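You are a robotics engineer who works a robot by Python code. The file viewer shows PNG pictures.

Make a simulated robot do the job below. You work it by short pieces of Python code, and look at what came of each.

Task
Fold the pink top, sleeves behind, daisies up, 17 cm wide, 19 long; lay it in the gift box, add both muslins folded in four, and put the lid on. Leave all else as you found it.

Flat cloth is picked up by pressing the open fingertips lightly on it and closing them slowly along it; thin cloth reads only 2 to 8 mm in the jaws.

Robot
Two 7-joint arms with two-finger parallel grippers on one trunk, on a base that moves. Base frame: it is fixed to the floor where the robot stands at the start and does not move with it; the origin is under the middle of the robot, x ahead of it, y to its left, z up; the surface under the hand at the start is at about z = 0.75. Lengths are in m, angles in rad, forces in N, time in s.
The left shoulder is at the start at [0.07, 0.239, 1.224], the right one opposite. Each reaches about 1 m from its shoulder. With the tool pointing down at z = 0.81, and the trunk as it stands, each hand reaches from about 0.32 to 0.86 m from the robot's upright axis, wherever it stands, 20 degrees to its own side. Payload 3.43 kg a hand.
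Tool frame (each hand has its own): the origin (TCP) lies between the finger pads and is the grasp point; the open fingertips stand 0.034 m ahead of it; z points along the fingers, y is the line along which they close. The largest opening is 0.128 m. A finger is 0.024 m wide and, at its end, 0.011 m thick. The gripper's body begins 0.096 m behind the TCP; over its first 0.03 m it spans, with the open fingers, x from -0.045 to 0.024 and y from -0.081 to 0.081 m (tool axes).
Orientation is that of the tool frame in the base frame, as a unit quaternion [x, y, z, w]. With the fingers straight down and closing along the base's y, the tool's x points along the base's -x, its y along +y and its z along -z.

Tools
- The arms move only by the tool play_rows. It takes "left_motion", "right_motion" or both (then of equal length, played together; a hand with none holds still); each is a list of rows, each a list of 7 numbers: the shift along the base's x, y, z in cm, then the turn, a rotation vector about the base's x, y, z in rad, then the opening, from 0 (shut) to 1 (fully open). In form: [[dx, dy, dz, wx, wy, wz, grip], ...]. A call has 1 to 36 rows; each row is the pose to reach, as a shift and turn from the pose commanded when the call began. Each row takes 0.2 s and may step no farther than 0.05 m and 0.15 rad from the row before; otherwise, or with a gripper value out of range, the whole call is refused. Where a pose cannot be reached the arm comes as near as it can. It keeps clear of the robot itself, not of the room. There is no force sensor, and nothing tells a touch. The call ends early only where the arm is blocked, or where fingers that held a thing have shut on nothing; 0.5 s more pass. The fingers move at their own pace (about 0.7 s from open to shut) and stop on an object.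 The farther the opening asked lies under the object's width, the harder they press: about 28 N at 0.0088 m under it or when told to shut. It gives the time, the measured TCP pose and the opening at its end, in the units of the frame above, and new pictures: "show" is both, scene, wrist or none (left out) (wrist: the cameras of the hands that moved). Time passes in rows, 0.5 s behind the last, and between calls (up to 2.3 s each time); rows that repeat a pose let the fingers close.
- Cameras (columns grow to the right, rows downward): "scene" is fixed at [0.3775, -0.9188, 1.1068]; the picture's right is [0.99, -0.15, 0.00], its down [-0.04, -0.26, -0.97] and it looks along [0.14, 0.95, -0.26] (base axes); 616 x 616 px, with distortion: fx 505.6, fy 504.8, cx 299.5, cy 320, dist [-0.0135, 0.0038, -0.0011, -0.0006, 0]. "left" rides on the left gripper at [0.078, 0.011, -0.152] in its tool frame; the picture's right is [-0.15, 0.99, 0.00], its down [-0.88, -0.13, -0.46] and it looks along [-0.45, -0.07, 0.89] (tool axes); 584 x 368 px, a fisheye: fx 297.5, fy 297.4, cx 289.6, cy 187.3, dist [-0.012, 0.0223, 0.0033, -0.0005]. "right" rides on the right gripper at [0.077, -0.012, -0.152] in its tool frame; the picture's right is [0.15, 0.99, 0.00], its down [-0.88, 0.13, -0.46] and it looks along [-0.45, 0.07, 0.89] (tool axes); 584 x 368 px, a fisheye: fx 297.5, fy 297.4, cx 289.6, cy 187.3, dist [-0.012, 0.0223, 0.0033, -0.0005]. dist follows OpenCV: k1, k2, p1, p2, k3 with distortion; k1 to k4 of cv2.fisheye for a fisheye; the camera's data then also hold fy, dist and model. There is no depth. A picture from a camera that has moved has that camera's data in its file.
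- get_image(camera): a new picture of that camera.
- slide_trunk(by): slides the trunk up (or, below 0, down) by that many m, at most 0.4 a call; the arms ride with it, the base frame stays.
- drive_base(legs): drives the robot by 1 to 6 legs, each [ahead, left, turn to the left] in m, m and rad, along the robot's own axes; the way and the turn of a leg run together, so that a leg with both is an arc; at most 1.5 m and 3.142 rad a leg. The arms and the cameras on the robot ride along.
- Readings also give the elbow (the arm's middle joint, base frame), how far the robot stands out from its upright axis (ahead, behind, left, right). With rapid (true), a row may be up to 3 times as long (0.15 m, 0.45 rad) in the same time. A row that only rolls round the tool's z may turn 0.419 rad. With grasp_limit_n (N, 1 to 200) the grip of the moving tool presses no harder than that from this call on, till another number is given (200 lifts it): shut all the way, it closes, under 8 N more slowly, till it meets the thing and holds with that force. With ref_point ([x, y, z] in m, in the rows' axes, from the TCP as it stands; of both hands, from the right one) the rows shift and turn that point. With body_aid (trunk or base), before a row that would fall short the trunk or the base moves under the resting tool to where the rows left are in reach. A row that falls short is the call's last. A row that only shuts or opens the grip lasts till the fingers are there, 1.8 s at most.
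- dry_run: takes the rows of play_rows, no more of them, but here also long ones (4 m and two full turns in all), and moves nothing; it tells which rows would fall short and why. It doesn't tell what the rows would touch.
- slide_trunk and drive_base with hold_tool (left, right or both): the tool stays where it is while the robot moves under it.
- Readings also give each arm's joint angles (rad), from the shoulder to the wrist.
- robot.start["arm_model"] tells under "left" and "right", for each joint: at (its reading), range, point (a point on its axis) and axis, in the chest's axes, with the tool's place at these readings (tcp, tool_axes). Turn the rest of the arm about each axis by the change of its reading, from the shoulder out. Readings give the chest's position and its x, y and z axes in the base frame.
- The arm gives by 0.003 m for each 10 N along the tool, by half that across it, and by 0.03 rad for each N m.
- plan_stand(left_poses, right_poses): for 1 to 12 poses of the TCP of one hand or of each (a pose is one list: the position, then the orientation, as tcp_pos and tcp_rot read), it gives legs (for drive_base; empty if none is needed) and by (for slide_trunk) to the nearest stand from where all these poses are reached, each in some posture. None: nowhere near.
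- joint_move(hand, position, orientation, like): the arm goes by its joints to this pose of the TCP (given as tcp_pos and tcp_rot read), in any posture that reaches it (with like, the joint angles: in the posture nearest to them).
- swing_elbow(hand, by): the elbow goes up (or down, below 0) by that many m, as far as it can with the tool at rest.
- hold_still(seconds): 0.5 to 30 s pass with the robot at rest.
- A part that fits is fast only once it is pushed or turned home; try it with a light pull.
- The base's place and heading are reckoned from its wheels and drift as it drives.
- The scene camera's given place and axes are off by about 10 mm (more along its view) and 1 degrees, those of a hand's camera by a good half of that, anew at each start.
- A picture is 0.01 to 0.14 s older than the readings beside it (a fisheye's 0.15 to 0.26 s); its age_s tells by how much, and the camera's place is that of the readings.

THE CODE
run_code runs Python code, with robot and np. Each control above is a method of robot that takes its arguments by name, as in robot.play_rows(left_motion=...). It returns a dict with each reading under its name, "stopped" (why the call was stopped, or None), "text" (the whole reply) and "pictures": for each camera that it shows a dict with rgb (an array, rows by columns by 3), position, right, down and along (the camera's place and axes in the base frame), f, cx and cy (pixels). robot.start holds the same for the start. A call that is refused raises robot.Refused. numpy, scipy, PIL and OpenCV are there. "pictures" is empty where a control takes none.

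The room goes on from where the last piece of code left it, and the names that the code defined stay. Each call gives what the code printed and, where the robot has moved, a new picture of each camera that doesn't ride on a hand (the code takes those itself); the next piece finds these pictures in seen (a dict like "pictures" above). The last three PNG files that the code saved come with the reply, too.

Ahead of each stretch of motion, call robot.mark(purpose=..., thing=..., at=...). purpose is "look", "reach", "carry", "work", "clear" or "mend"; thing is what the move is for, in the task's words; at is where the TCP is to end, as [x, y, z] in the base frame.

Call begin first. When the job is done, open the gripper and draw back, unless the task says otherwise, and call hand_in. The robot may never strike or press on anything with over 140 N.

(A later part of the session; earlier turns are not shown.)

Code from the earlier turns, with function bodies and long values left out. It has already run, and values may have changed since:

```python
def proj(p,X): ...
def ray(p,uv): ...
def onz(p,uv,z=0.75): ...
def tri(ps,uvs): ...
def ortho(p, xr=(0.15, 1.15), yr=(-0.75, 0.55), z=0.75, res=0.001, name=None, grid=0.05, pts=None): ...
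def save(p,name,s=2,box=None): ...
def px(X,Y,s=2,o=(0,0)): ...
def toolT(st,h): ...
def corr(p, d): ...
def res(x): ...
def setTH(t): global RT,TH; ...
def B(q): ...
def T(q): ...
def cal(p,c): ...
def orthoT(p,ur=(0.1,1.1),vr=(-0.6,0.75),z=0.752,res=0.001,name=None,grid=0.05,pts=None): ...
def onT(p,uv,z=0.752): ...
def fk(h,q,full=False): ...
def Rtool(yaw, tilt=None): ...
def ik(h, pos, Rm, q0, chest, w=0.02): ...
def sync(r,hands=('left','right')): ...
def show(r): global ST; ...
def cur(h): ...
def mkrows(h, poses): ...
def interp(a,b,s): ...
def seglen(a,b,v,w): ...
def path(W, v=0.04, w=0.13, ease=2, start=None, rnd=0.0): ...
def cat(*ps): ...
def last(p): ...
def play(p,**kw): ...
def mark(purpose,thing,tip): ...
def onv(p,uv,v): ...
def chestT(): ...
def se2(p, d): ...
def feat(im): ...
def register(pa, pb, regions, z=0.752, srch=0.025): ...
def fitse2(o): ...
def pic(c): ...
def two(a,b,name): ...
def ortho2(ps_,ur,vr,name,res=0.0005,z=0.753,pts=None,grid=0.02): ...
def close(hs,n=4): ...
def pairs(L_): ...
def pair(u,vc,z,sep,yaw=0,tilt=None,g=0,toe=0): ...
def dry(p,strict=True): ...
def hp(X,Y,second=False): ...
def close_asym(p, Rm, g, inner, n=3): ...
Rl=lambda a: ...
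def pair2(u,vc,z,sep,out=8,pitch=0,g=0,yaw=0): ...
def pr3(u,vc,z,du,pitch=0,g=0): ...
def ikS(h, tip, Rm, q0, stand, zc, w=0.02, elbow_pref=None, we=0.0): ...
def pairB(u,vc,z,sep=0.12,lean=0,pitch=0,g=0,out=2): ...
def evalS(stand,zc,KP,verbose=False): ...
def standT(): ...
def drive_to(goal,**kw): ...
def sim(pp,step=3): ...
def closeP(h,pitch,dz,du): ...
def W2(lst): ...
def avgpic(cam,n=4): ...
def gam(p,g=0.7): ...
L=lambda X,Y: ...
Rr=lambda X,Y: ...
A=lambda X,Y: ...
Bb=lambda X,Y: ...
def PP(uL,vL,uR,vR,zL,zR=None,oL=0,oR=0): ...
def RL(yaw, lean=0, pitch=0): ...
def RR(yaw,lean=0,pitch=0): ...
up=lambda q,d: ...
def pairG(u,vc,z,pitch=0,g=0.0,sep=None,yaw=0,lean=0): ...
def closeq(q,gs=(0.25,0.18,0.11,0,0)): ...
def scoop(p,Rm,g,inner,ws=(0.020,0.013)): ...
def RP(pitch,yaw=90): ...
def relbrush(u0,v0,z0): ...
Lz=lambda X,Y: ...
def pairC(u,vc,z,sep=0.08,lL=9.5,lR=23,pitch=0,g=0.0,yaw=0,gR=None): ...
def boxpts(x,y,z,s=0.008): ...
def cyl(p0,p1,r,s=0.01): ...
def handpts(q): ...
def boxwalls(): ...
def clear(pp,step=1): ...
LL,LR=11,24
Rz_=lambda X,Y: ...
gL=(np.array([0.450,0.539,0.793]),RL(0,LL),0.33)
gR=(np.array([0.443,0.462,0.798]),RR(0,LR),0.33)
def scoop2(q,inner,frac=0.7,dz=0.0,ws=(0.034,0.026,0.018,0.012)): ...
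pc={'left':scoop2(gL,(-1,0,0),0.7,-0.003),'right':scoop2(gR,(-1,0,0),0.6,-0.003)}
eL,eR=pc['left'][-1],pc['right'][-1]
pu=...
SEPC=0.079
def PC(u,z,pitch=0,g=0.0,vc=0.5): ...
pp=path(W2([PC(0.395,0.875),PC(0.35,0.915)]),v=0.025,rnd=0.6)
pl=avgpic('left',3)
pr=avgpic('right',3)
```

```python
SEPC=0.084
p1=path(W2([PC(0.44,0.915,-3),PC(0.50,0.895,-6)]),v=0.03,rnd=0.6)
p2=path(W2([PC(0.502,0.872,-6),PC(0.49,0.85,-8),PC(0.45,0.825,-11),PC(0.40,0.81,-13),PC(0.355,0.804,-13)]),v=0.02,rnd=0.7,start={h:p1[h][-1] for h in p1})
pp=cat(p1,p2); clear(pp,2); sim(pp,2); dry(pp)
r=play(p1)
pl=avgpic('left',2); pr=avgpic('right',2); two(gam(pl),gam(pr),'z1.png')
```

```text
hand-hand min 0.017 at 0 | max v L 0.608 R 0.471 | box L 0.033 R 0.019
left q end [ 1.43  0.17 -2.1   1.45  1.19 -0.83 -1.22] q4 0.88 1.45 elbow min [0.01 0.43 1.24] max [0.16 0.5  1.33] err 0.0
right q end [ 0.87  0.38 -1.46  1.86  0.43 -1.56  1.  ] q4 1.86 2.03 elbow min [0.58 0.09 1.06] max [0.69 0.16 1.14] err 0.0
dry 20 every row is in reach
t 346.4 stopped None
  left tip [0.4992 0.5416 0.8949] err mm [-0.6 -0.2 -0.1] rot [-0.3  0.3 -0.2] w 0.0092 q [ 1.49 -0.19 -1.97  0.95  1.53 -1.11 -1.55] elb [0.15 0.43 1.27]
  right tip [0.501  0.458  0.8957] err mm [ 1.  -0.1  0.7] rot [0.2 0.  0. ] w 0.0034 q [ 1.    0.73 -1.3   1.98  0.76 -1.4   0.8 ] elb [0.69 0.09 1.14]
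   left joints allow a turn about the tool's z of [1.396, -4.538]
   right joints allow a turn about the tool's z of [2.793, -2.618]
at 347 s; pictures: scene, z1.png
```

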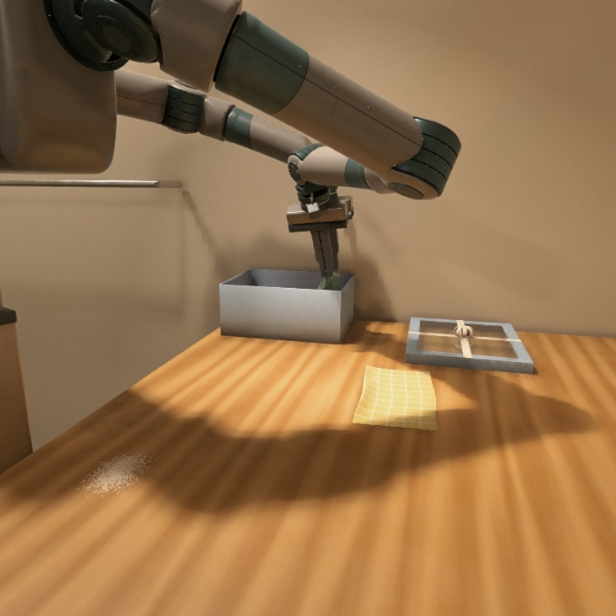

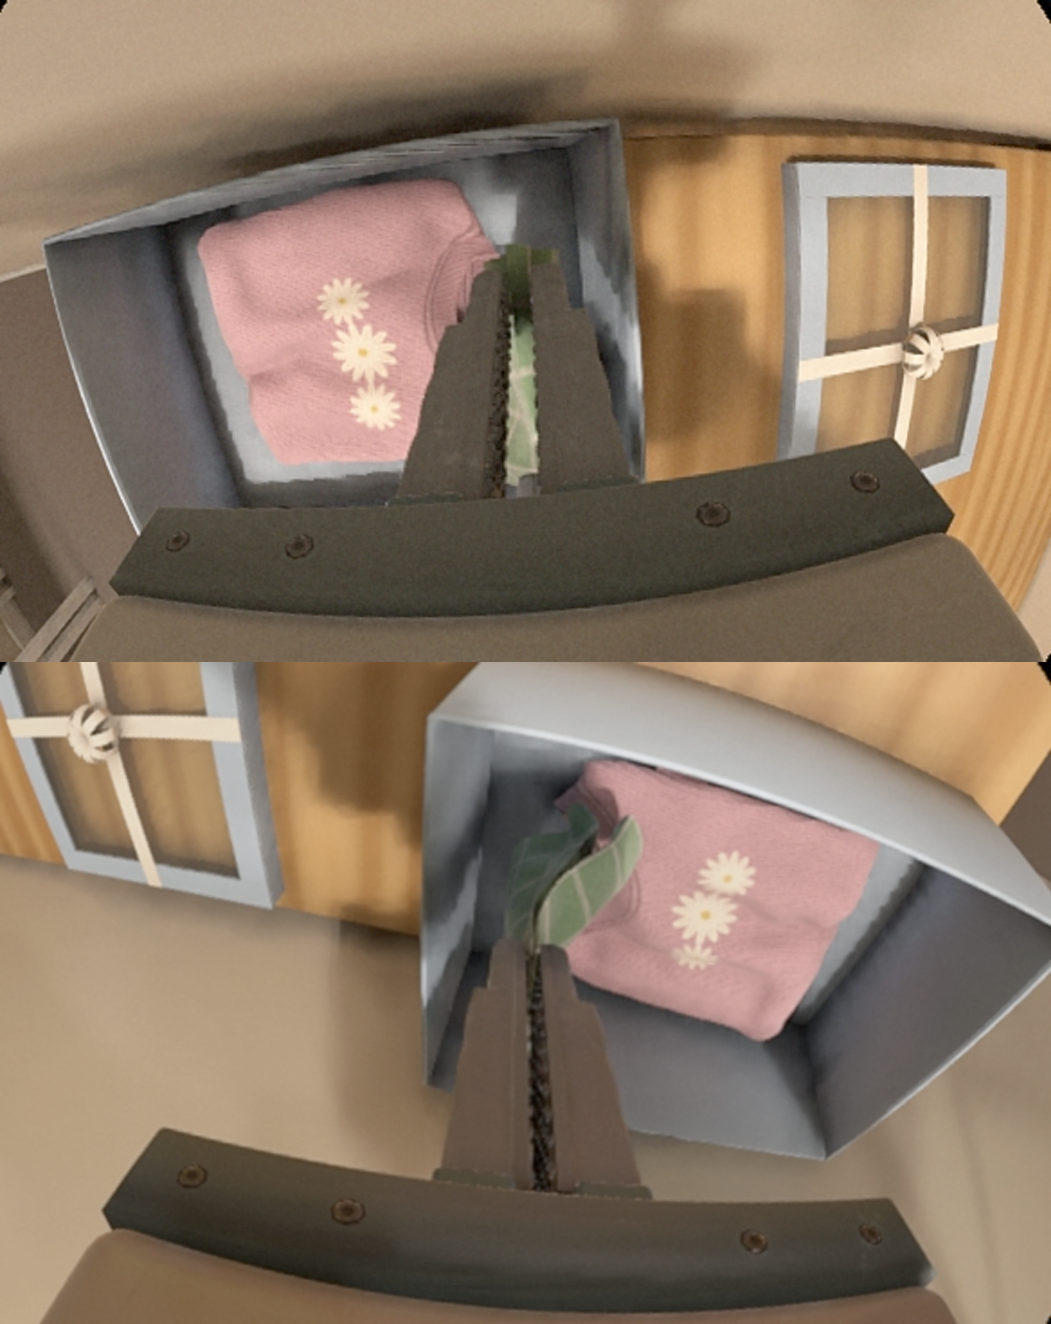

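```python
SEPC=0.088
p2=path(W2([PC(0.514,0.878,-7),PC(0.505,0.852,-8),PC(0.46,0.828,-11),PC(0.40,0.811,-13),PC(0.352,0.805,-13)]),v=0.02,rnd=0.7)
clear(p2,2); sim(p2,2); dry(p2); r=play(p2)
pl=avgpic('left',3); pr=avgpic('right',3); two(gam(pl),gam(pr),'z1.png')
```

```text
hand-hand min 0.023 at 0 | max v L 0.610 R 0.468 | box L 0.024 R 0.021
left q end [ 1.43  0.18 -2.09  1.45  1.18 -0.84 -1.22] q4 0.82 1.45 elbow min [0.01 0.42 1.24] max [0.16 0.5  1.26] err 0.0
right q end [ 0.86  0.38 -1.46  1.86  0.43 -1.57  1.  ] q4 1.86 1.95 elbow min [0.58 0.08 1.06] max [0.69 0.16 1.14] err 0.0
dry 13 every row is in reach
t 349.8 stopped None
  left tip [0.3512 0.543  0.8053] err mm [-0.8 -0.9  0.3] rot [-0.2  0.  -0.3] w 0.0092 q [ 1.45  0.18 -2.12  1.48  1.18 -0.83 -1.19] elb [0.01 0.5  1.25]
  right tip [0.3529 0.4574 0.8061] err mm [0.8 1.1 0.9] rot [ 0.4 -0.2  0.1] w 0.0034 q [ 0.86  0.38 -1.46  1.88  0.41 -1.59  1.  ] elb [0.58 0.16 1.05]
   left joints allow a turn about the tool's z of [1.92, -5.236]
   right joints allow a turn about the tool's z of [2.967, -2.618]
at 350 s; pictures: scene, z1.png
```

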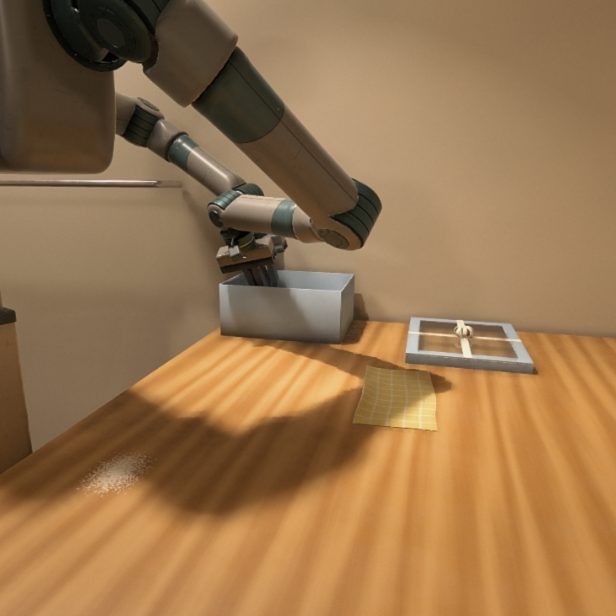

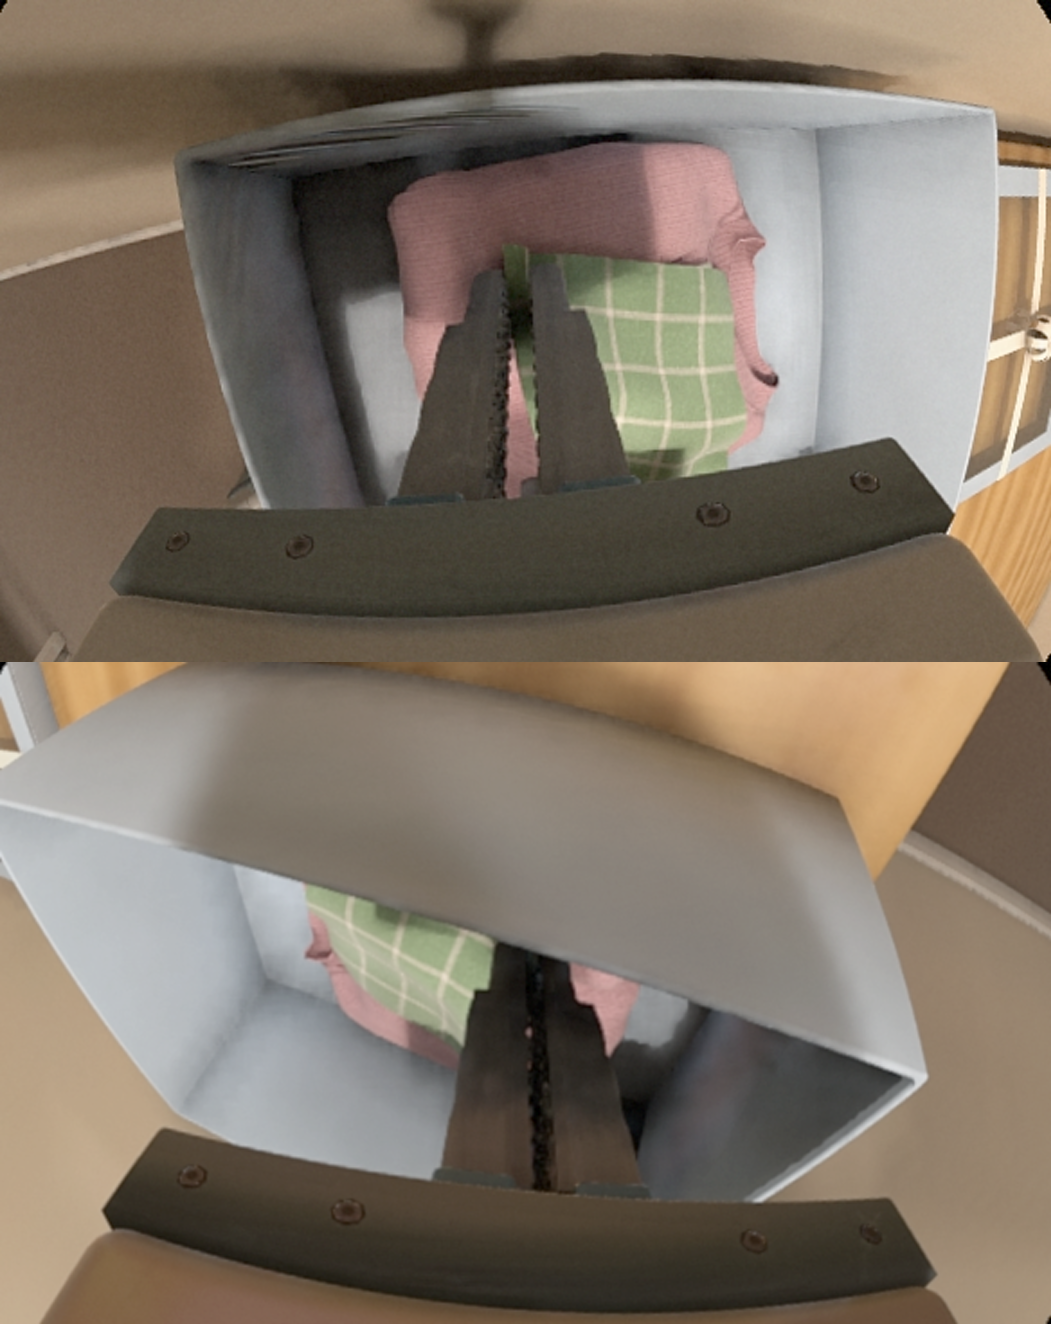

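```python
SEPC=0.086
rel=W2([PC(0.350,0.805,-12,0.13),PC(0.344,0.805,-10,0.2),PC(0.334,0.804,-7,0.23),PC(0.323,0.804,-4,0.23),PC(0.315,0.808,-2,0.23)])
pb=path(W2([PC(0.314,0.835,-1,0.23),pairC(0.33,0.488,0.905,0.1,LL,20,0,0.45)]),v=0.03,start={h:rel[h][-1] for h in rel},rnd=0.5)
pp=cat(rel,pb); clear(pp,1); sim(pp,2); dry(pp)
mark('clear','green muslin',(0.33,0.488,0.905)); r=play(pp)
pl=avgpic('left',4); pr=avgpic('right',4); two(gam(pl),gam(pr),'z1.png')
ortho2([gam(pl),gam(pr)],(0.28,0.52),(0.39,0.62),'z2.png',0.0003,0.792)
```

```text
hand-hand min 0.023 at 0 | max v L 0.609 R 0.468 | box L 0.017 R 0.017
left q end [ 1.63  0.13 -2.09  1.51  1.46 -1.11 -1.32] q4 1.43 1.51 elbow min [0.01 0.5  1.25] max [0.03 0.5  1.33] err 0.0
right q end [ 0.94  0.44 -1.27  2.05  0.76 -1.64  1.03] q4 1.86 2.05 elbow min [0.58 0.15 1.05] max [0.61 0.16 1.09] err 0.0
dry 11 every row is in reach
t 352.9 stopped None
  left tip [0.3288 0.5381 0.9053] err mm [-1.3  0.1  0.3] rot [ 0.  -0.2 -0.1] w 0.0571 q [ 1.65  0.14 -2.09  1.55  1.45 -1.1  -1.29] elb [0.03 0.5  1.34]
  right tip [0.33   0.4371 0.9053] err mm [-0.1 -1.   0.3] rot [ 0.1 -0.  -0.1] w 0.0573 q [ 0.94  0.44 -1.27  2.07  0.75 -1.66  1.04] elb [0.61 0.16 1.09]
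   left joints allow a turn about the tool's z of [1.571, -4.363]
   right joints allow a turn about the tool's z of [2.443, -2.618]
at 353 s; pictures: scene, z1.png, z2.png
```

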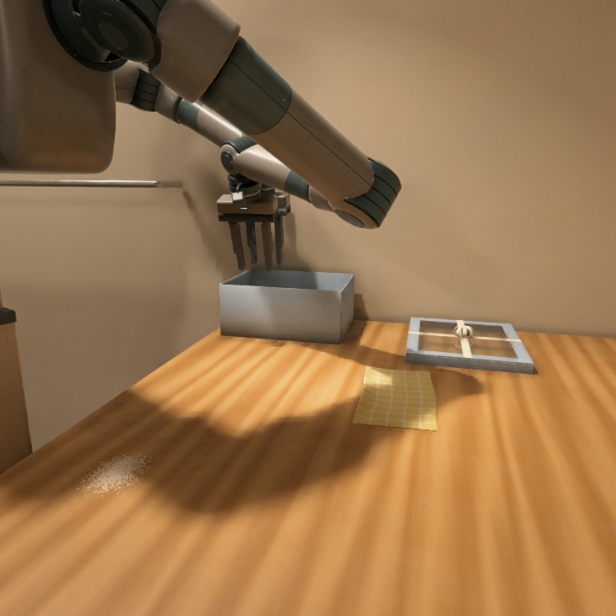

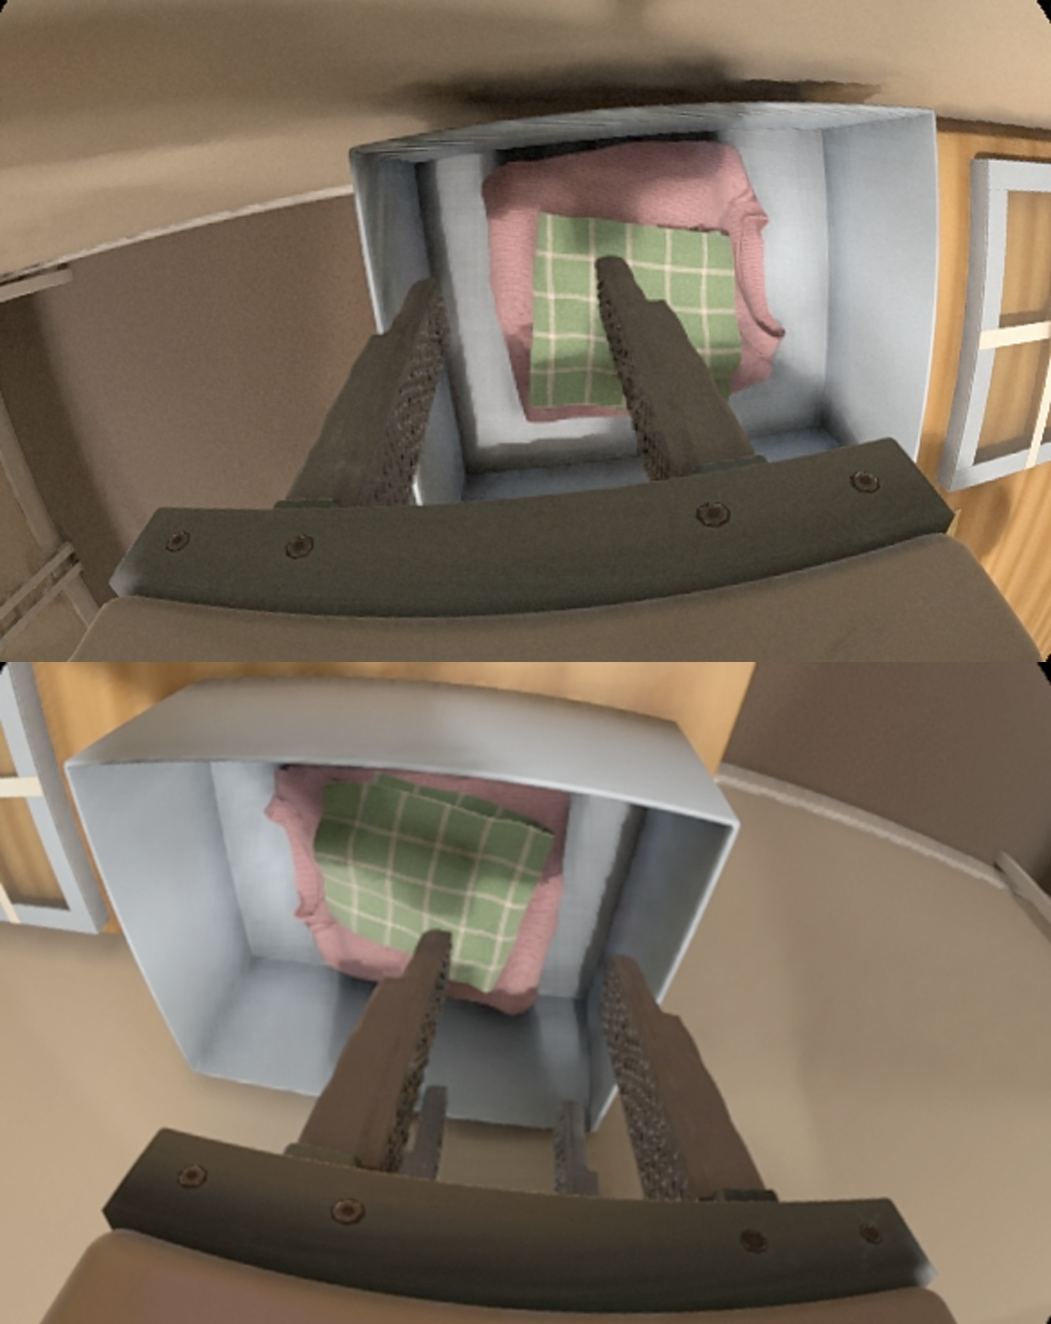

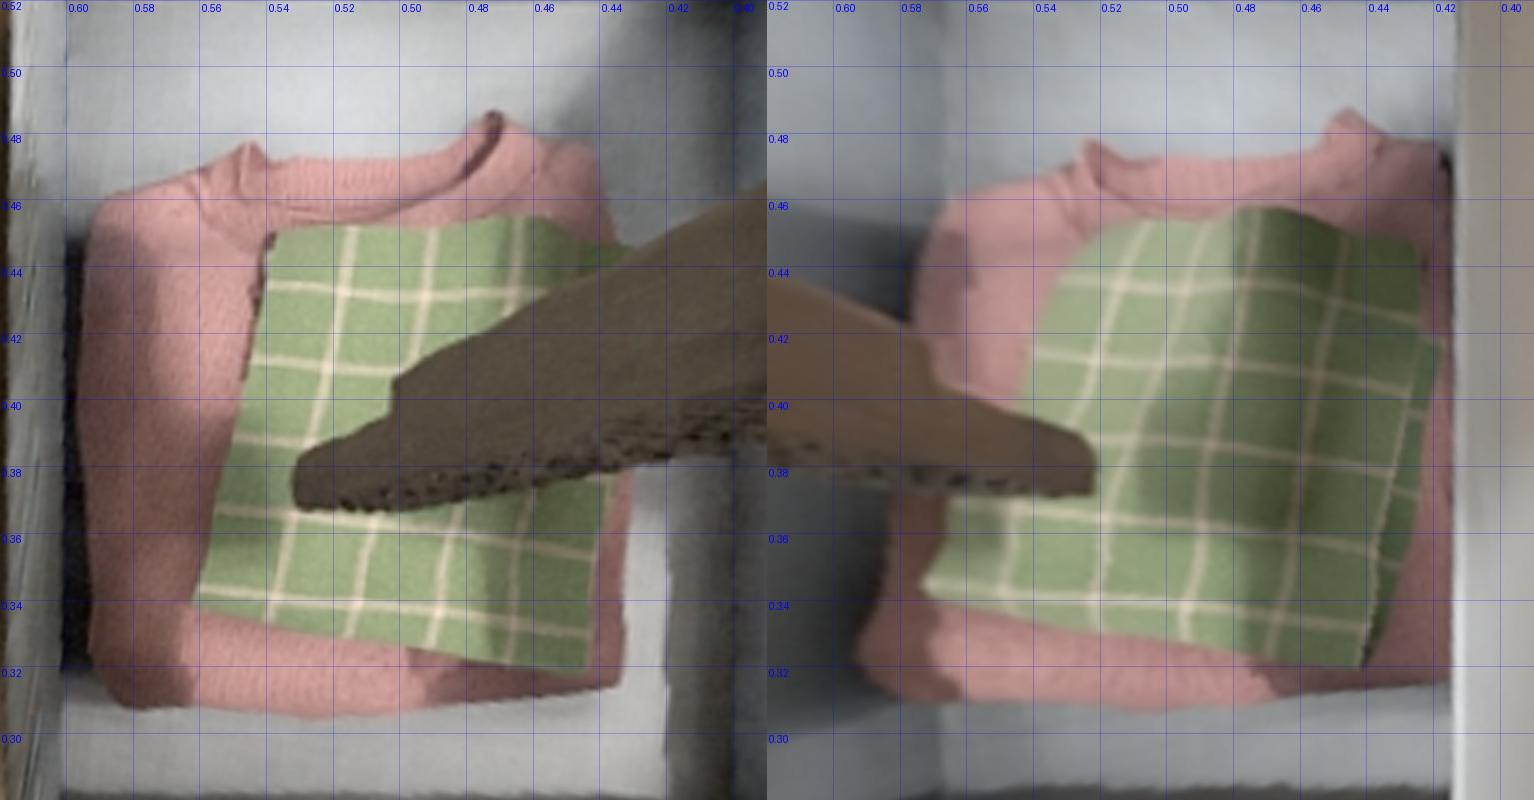

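```python
PLg,PRg=pl,pr
for n,a_,b_ in [('g1',(551,295),(484,900)),('g2',(668,308),(383,878)),('g3',(668,265),(378,915)),('g4',(549,254),(473,932)),('g5',(556,367),(500,858))]:
    X,e=tri([pl,pr],[hp(*a_,False),hp(*b_,True)]); print(n,T(X).round(4),e)
mark('reach','yellow muslin',(0.685,0.115,0.752))
r=drive_to((0.093,-0.061,35.5))
pl=avgpic('left',2); pr=avgpic('right',2); two(pl,pr,'z1.png')
ortho2([pr],(0.56,0.80),(-0.06,0.30),'z2.png',0.0004,0.753)
```

```text
g1 [0.3463 0.5089 0.772 ] [0.0072, 0.0072]
g2 [0.4144 0.4937 0.7811] [0.0033, 0.0033]
g3 [0.4167 0.5213 0.7844] [0.0043, 0.0043]
g4 [0.3497 0.535  0.7747] [0.0086, 0.0086]
g5 [0.3418 0.4663 0.7861] [0.005, 0.005]
t 355.0 stopped None
  left tip [0.6192 0.3104 0.9051] err mm [ 2.856e+02 -2.264e+02  1.000e-01] rot [ -0.1  -0.1 -33.4] w 0.0571 q [ 1.64  0.13 -2.09  1.54  1.46 -1.1  -1.3 ] elb [0.35 0.44 1.33]
  right tip [0.5642 0.2258 0.9052] err mm [ 2.278e+02 -2.104e+02  2.000e-01] rot [  0.2  -0.  -33.2] w 0.0573 q [ 0.94  0.44 -1.27  2.07  0.75 -1.66  1.04] elb [ 0.65 -0.16  1.09]
stand [ 0.094 -0.062 35.02 ]
at 355 s; pictures: scene, z1.png, z2.png
```

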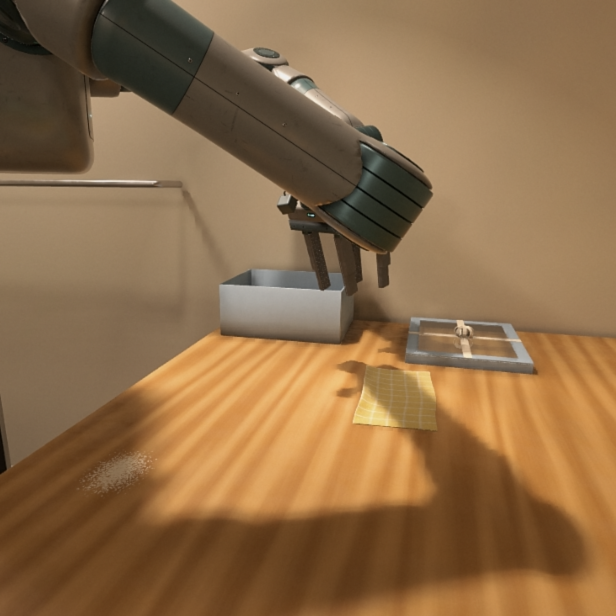

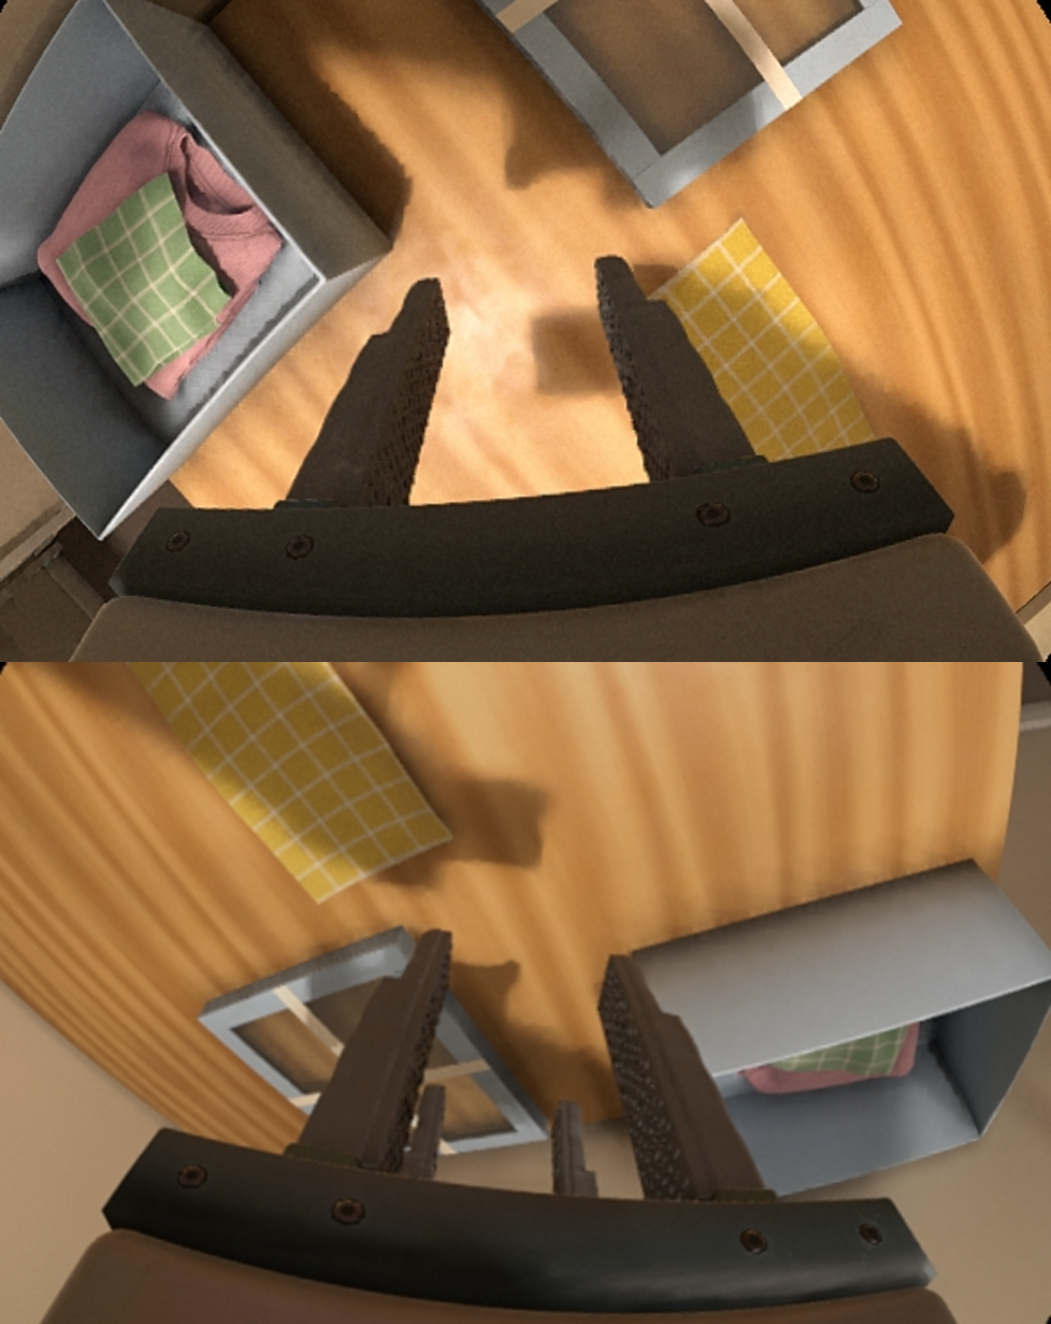

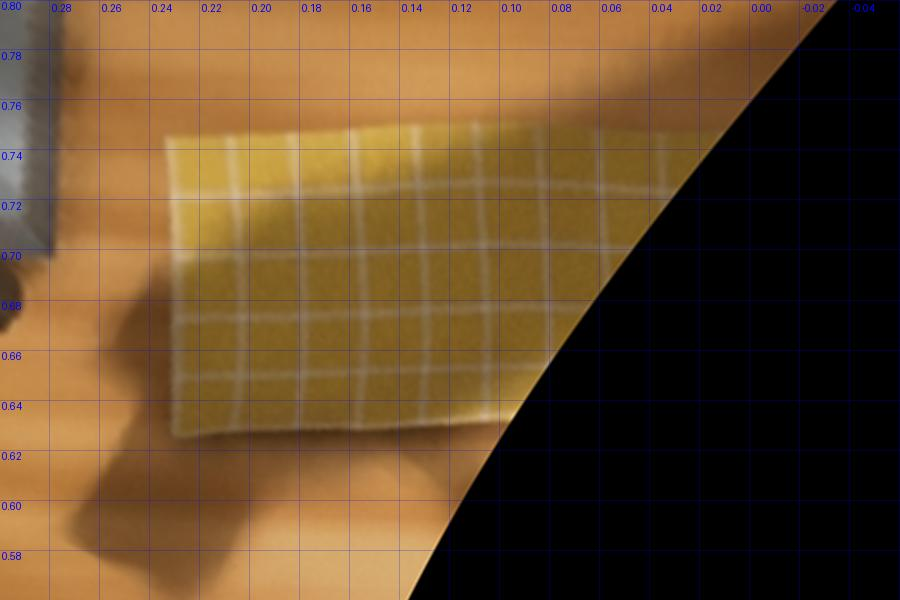

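```python
OUT=2.5; SEPU=0.094
def PU(u,v,z,pitch=0,g=0.0,sep=None,yaw=90,out=None,lean=0): 
    out=OUT if out is None else out
    return pairC(u,v,z,sep or SEPU,lean-out,lean+out,pitch,g,yaw)
GY=0.6
W=W2([PU(0.625,0.215,0.885,0,0.5,0.125,8,4,9),PU(0.665,0.15,0.85,0,GY,0.12,52,3,3),PU(0.689,0.107,0.79,0,GY)])
pp=path(W,v=0.04,w=0.145,rnd=1.0); o=clear(pp,1); print(o[:,0].round(3)); sim(pp,2); dry(pp)
```

```text
hand-hand min 0.008 at 15 | max v L 0.504 R 0.251 | box L 0.066 R 0.128
[0.026 0.026 0.028 0.032 0.039 0.042 0.04  0.035 0.032 0.032 0.033 0.029
 0.021 0.013 0.009 0.008 0.008 0.008]
left q end [ 1.36 -0.21 -2.07  1.18  1.51 -1.05  0.86] q4 1.18 1.51 elbow min [0.35 0.31 1.22] max [0.41 0.44 1.33] err 0.0
right q end [ 1.09  0.62 -1.5   1.44  1.26 -1.33 -1.68] q4 1.44 2.05 elbow min [ 0.65 -0.25  1.1 ] max [ 0.69 -0.16  1.16] err 0.0
dry 17 every row is in reach
at 355 s; pictures: scene
```

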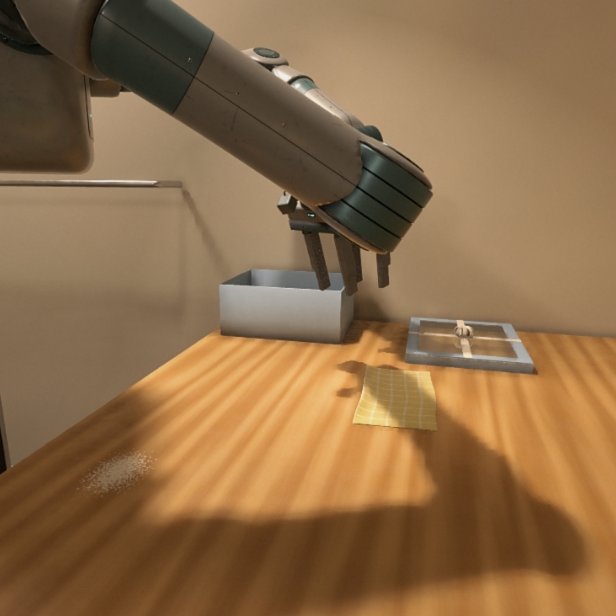

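```python
W=W2([PU(0.625,0.215,0.885,0,0.5,0.125,8,4,9),PU(0.665,0.15,0.85,0,GY,0.12,52,3,3),PU(0.689,0.107,0.79,0,GY,0.10)])
pp=path(W,v=0.04,w=0.145,rnd=1.0); r=play(pp)
pl=avgpic('left',2); pr=avgpic('right',2); two(pl,pr,'z1.png')
ortho2([pl,pr],(0.59,0.79),(-0.04,0.26),'z2.png',0.0003,0.752)
save(gam(avgpic('scene',2)),'z3.png',4,(300,170,500,440))
```

```text
t 359.0 stopped None
  left tip [0.6396 0.1058 0.7901] err mm [ 0.7 -1.1  0.1] rot [-0.1  0.1  0. ] w 0.0762 q [ 1.37 -0.2  -2.06  1.23  1.48 -1.06  0.9 ] elb [0.41 0.31 1.22]
  right tip [0.7394 0.1063 0.7896] err mm [ 0.5 -0.6 -0.4] rot [-0.2  0.3  0. ] w 0.0764 q [ 1.12  0.62 -1.53  1.45  1.27 -1.32 -1.68] elb [ 0.69 -0.21  1.16]
   left joints allow a turn about the tool's z of [2.443, -2.094]
   right joints allow a turn about the tool's z of [2.793, -1.222]
at 359 s; pictures: scene, z1.png, z2.png, z3.png
```

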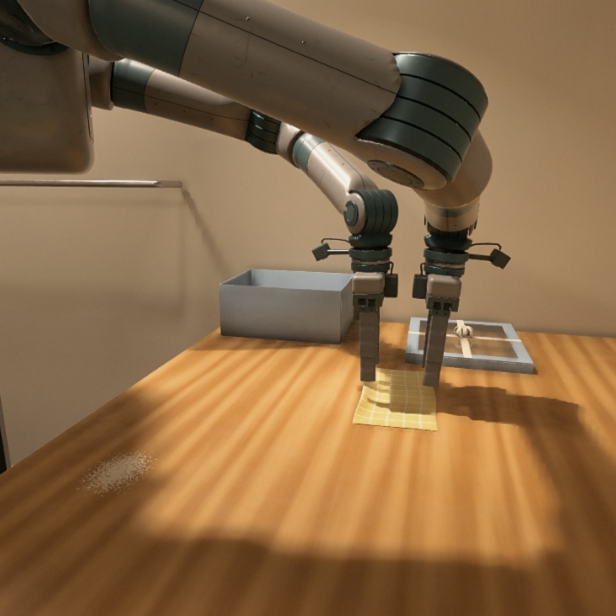

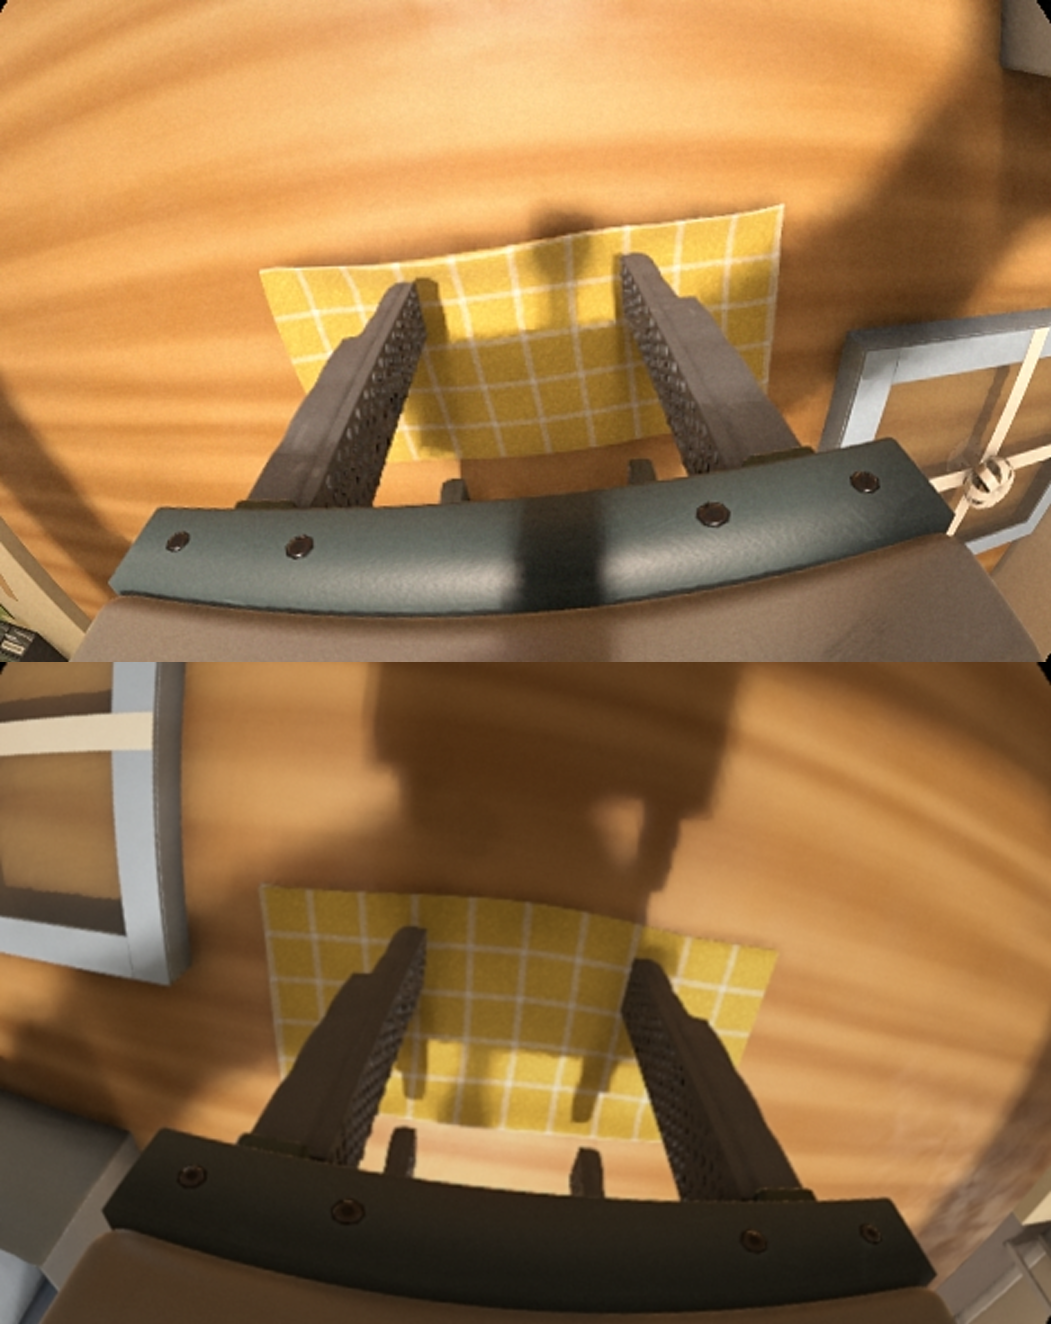

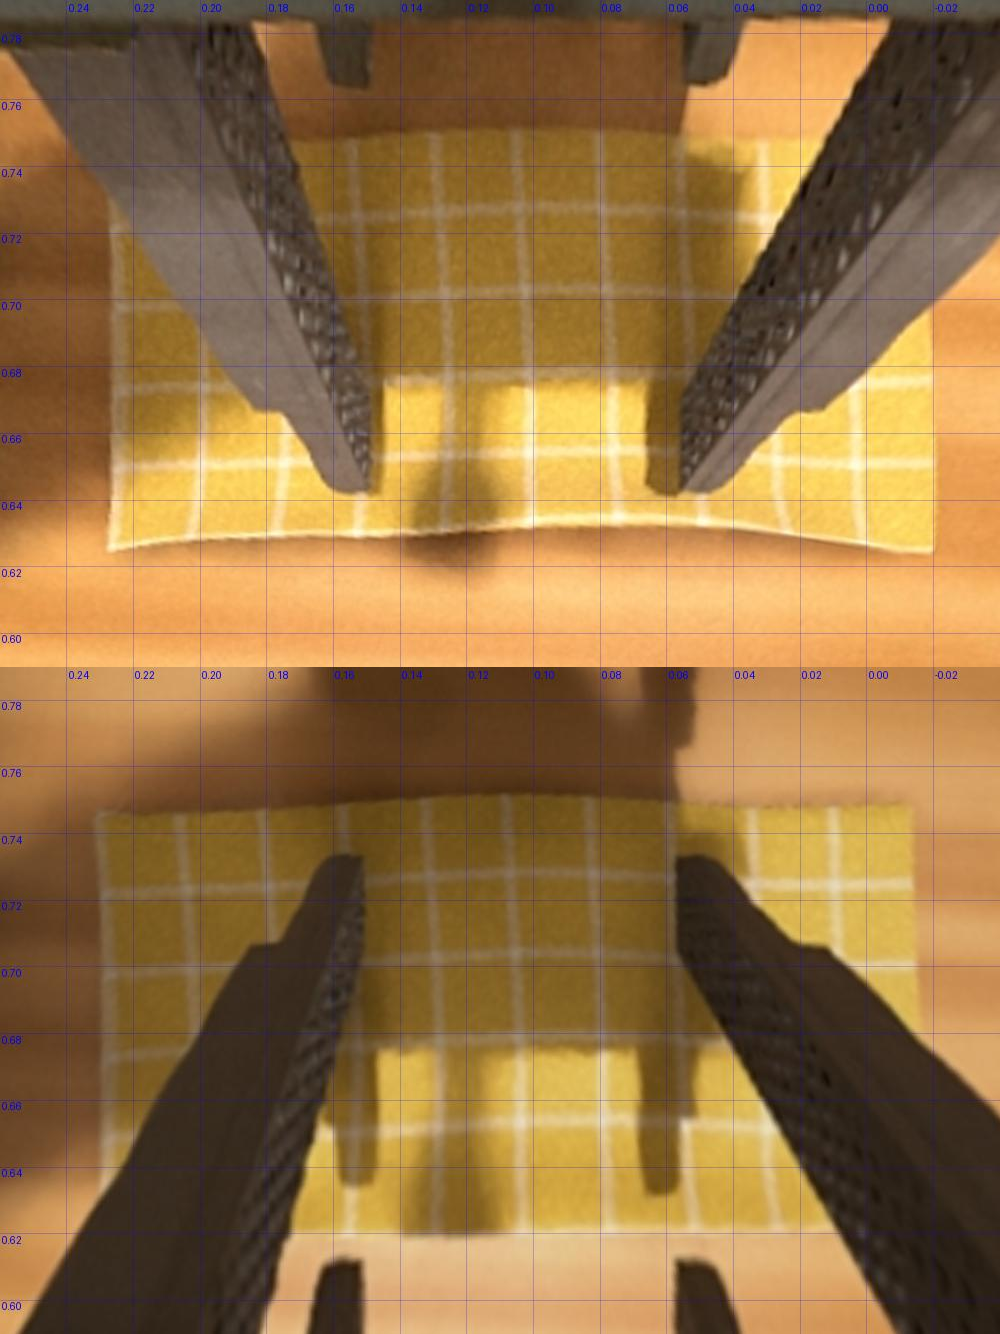

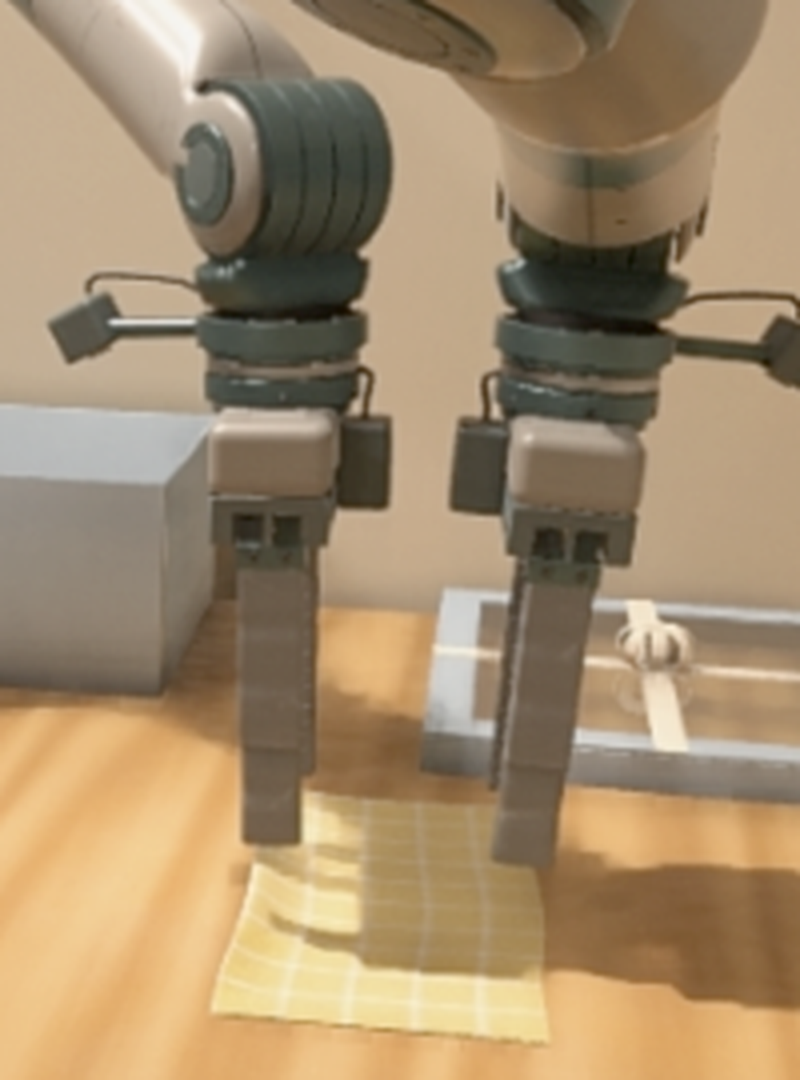

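```python
OUT=1.7; SEPU=0.091
kL,kR=PU(0.6895,0.105,0.7473,0,GY,yaw=92.5)
print(kL[0],kR[0])
pa=path({'left':[kL],'right':[kR]},v=0.018,ease=1); dry(pa); r=play(pa)
mark('work','yellow muslin',(0.69,0.105,0.9))
r=play({h:[(k[0],k[1],g) for g in (0.55,0.50,0.45)] for h,k in (('left',kL),('right',kR))})
pl=avgpic('left',2); pr=avgpic('right',2); two(pl,pr,'z1.png')
```

```text
[0.64404331 0.10301532 0.7473    ] [0.73495669 0.10698468 0.7473    ]
dry 4 every row is in reach
t 360.4 stopped None
  left tip [0.6446 0.1025 0.7516] err mm [ 0.6 -0.6  4.3] rot [ 0.   0.1 -0. ] w 0.0762 q [ 1.28 -0.24 -2.06  1.08  1.47 -1.05  0.86] elb [0.41 0.29 1.19]
  right tip [0.7363 0.1068 0.7514] err mm [ 1.1 -0.2  4.1] rot [ 0.1 -0.3 -0. ] w 0.0764 q [ 1.07  0.59 -1.55  1.4   1.22 -1.25 -1.72] elb [ 0.68 -0.21  1.14]
   left joints allow a turn about the tool's z of [2.443, -2.094]
   right joints allow a turn about the tool's z of [2.618, -1.222]
t 361.8 stopped None
  left tip [0.6447 0.1019 0.7516] err mm [ 0.9 -1.1  4.3] rot [-0.   0.3  0.1] w 0.0571 q [ 1.28 -0.24 -2.06  1.08  1.48 -1.06  0.85] elb [0.41 0.29 1.19]
  right tip [0.7362 0.1071 0.7514] err mm [1.1 0.1 4.1] rot [ 0.1 -0.3 -0.1] w 0.0573 q [ 1.07  0.59 -1.55  1.4   1.22 -1.25 -1.72] elb [ 0.68 -0.2   1.14]
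   left joints allow a turn about the tool's z of [2.443, -2.094]
   right joints allow a turn about the tool's z of [2.618, -1.222]
at 362 s; pictures: scene, z1.png
```

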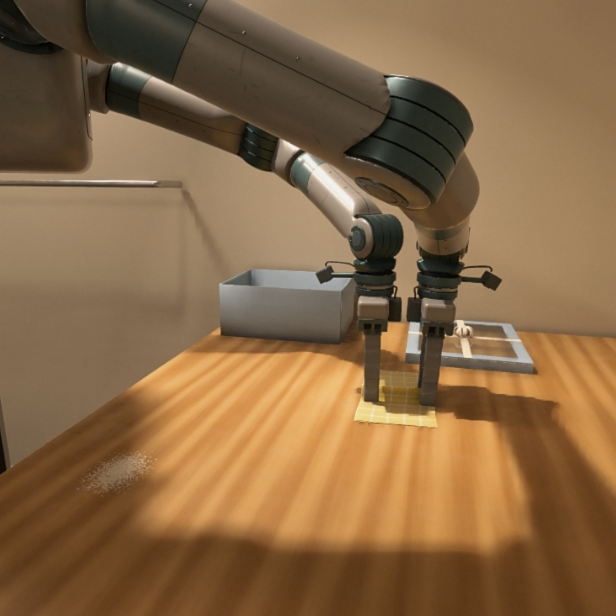

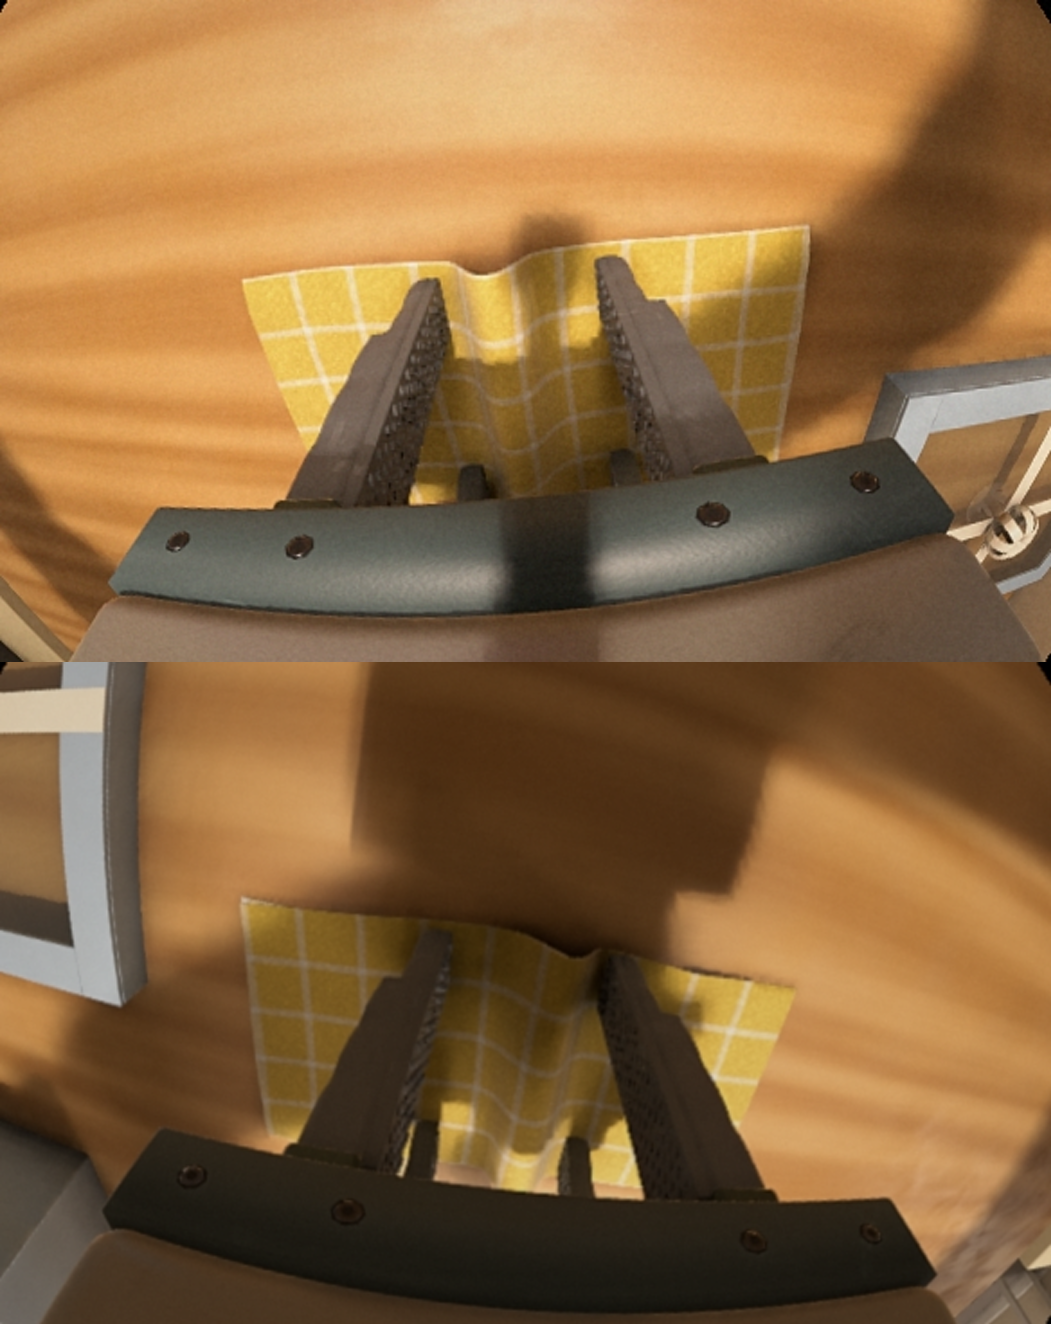

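```python
pc={h:[(k[0]+[0,0,0.0013],k[1],g) for g in (0.36,0.27,0.18,0.10,0,0)] for h,k in (('left',kL),('right',kR))}
pu=path(W2([PU(0.6895,0.105,0.80,0,0,yaw=92.5),PU(0.685,0.12,0.875,0,0,yaw=88)]),v=0.025,start={h:pc[h][-1] for h in pc},rnd=0.5)
pp=cat(pc,pu); dry(pp); r=play(pp)
pl=avgpic('left',2); pr=avgpic('right',2); two(pl,pr,'z1.png')
save(gam(avgpic('scene',3),0.8),'z2.png',6,(330,270,470,440))
```

```text
dry 14 every row is in reach
t 370.9 stopped None
  left tip [0.6401 0.1207 0.8751] err mm [ 0.5 -1.   0.1] rot [ 0.2 -0.1  0.1] w 0.0038 q [ 1.49 -0.13 -1.95  1.36  1.54 -1.17  0.88] elb [0.41 0.34 1.27]
  right tip [0.7309 0.1177 0.8747] err mm [ 0.5 -0.8 -0.3] rot [ 0.2 -0.   0.3] w 0.0099 q [ 1.22  0.66 -1.49  1.6   1.32 -1.44 -1.55] elb [ 0.7  -0.22  1.2 ]
   left joints allow a turn about the tool's z of [2.443, -2.094]
   right joints allow a turn about the tool's z of [2.618, -1.396]
at 373 s; pictures: scene, z1.png, z2.png
```

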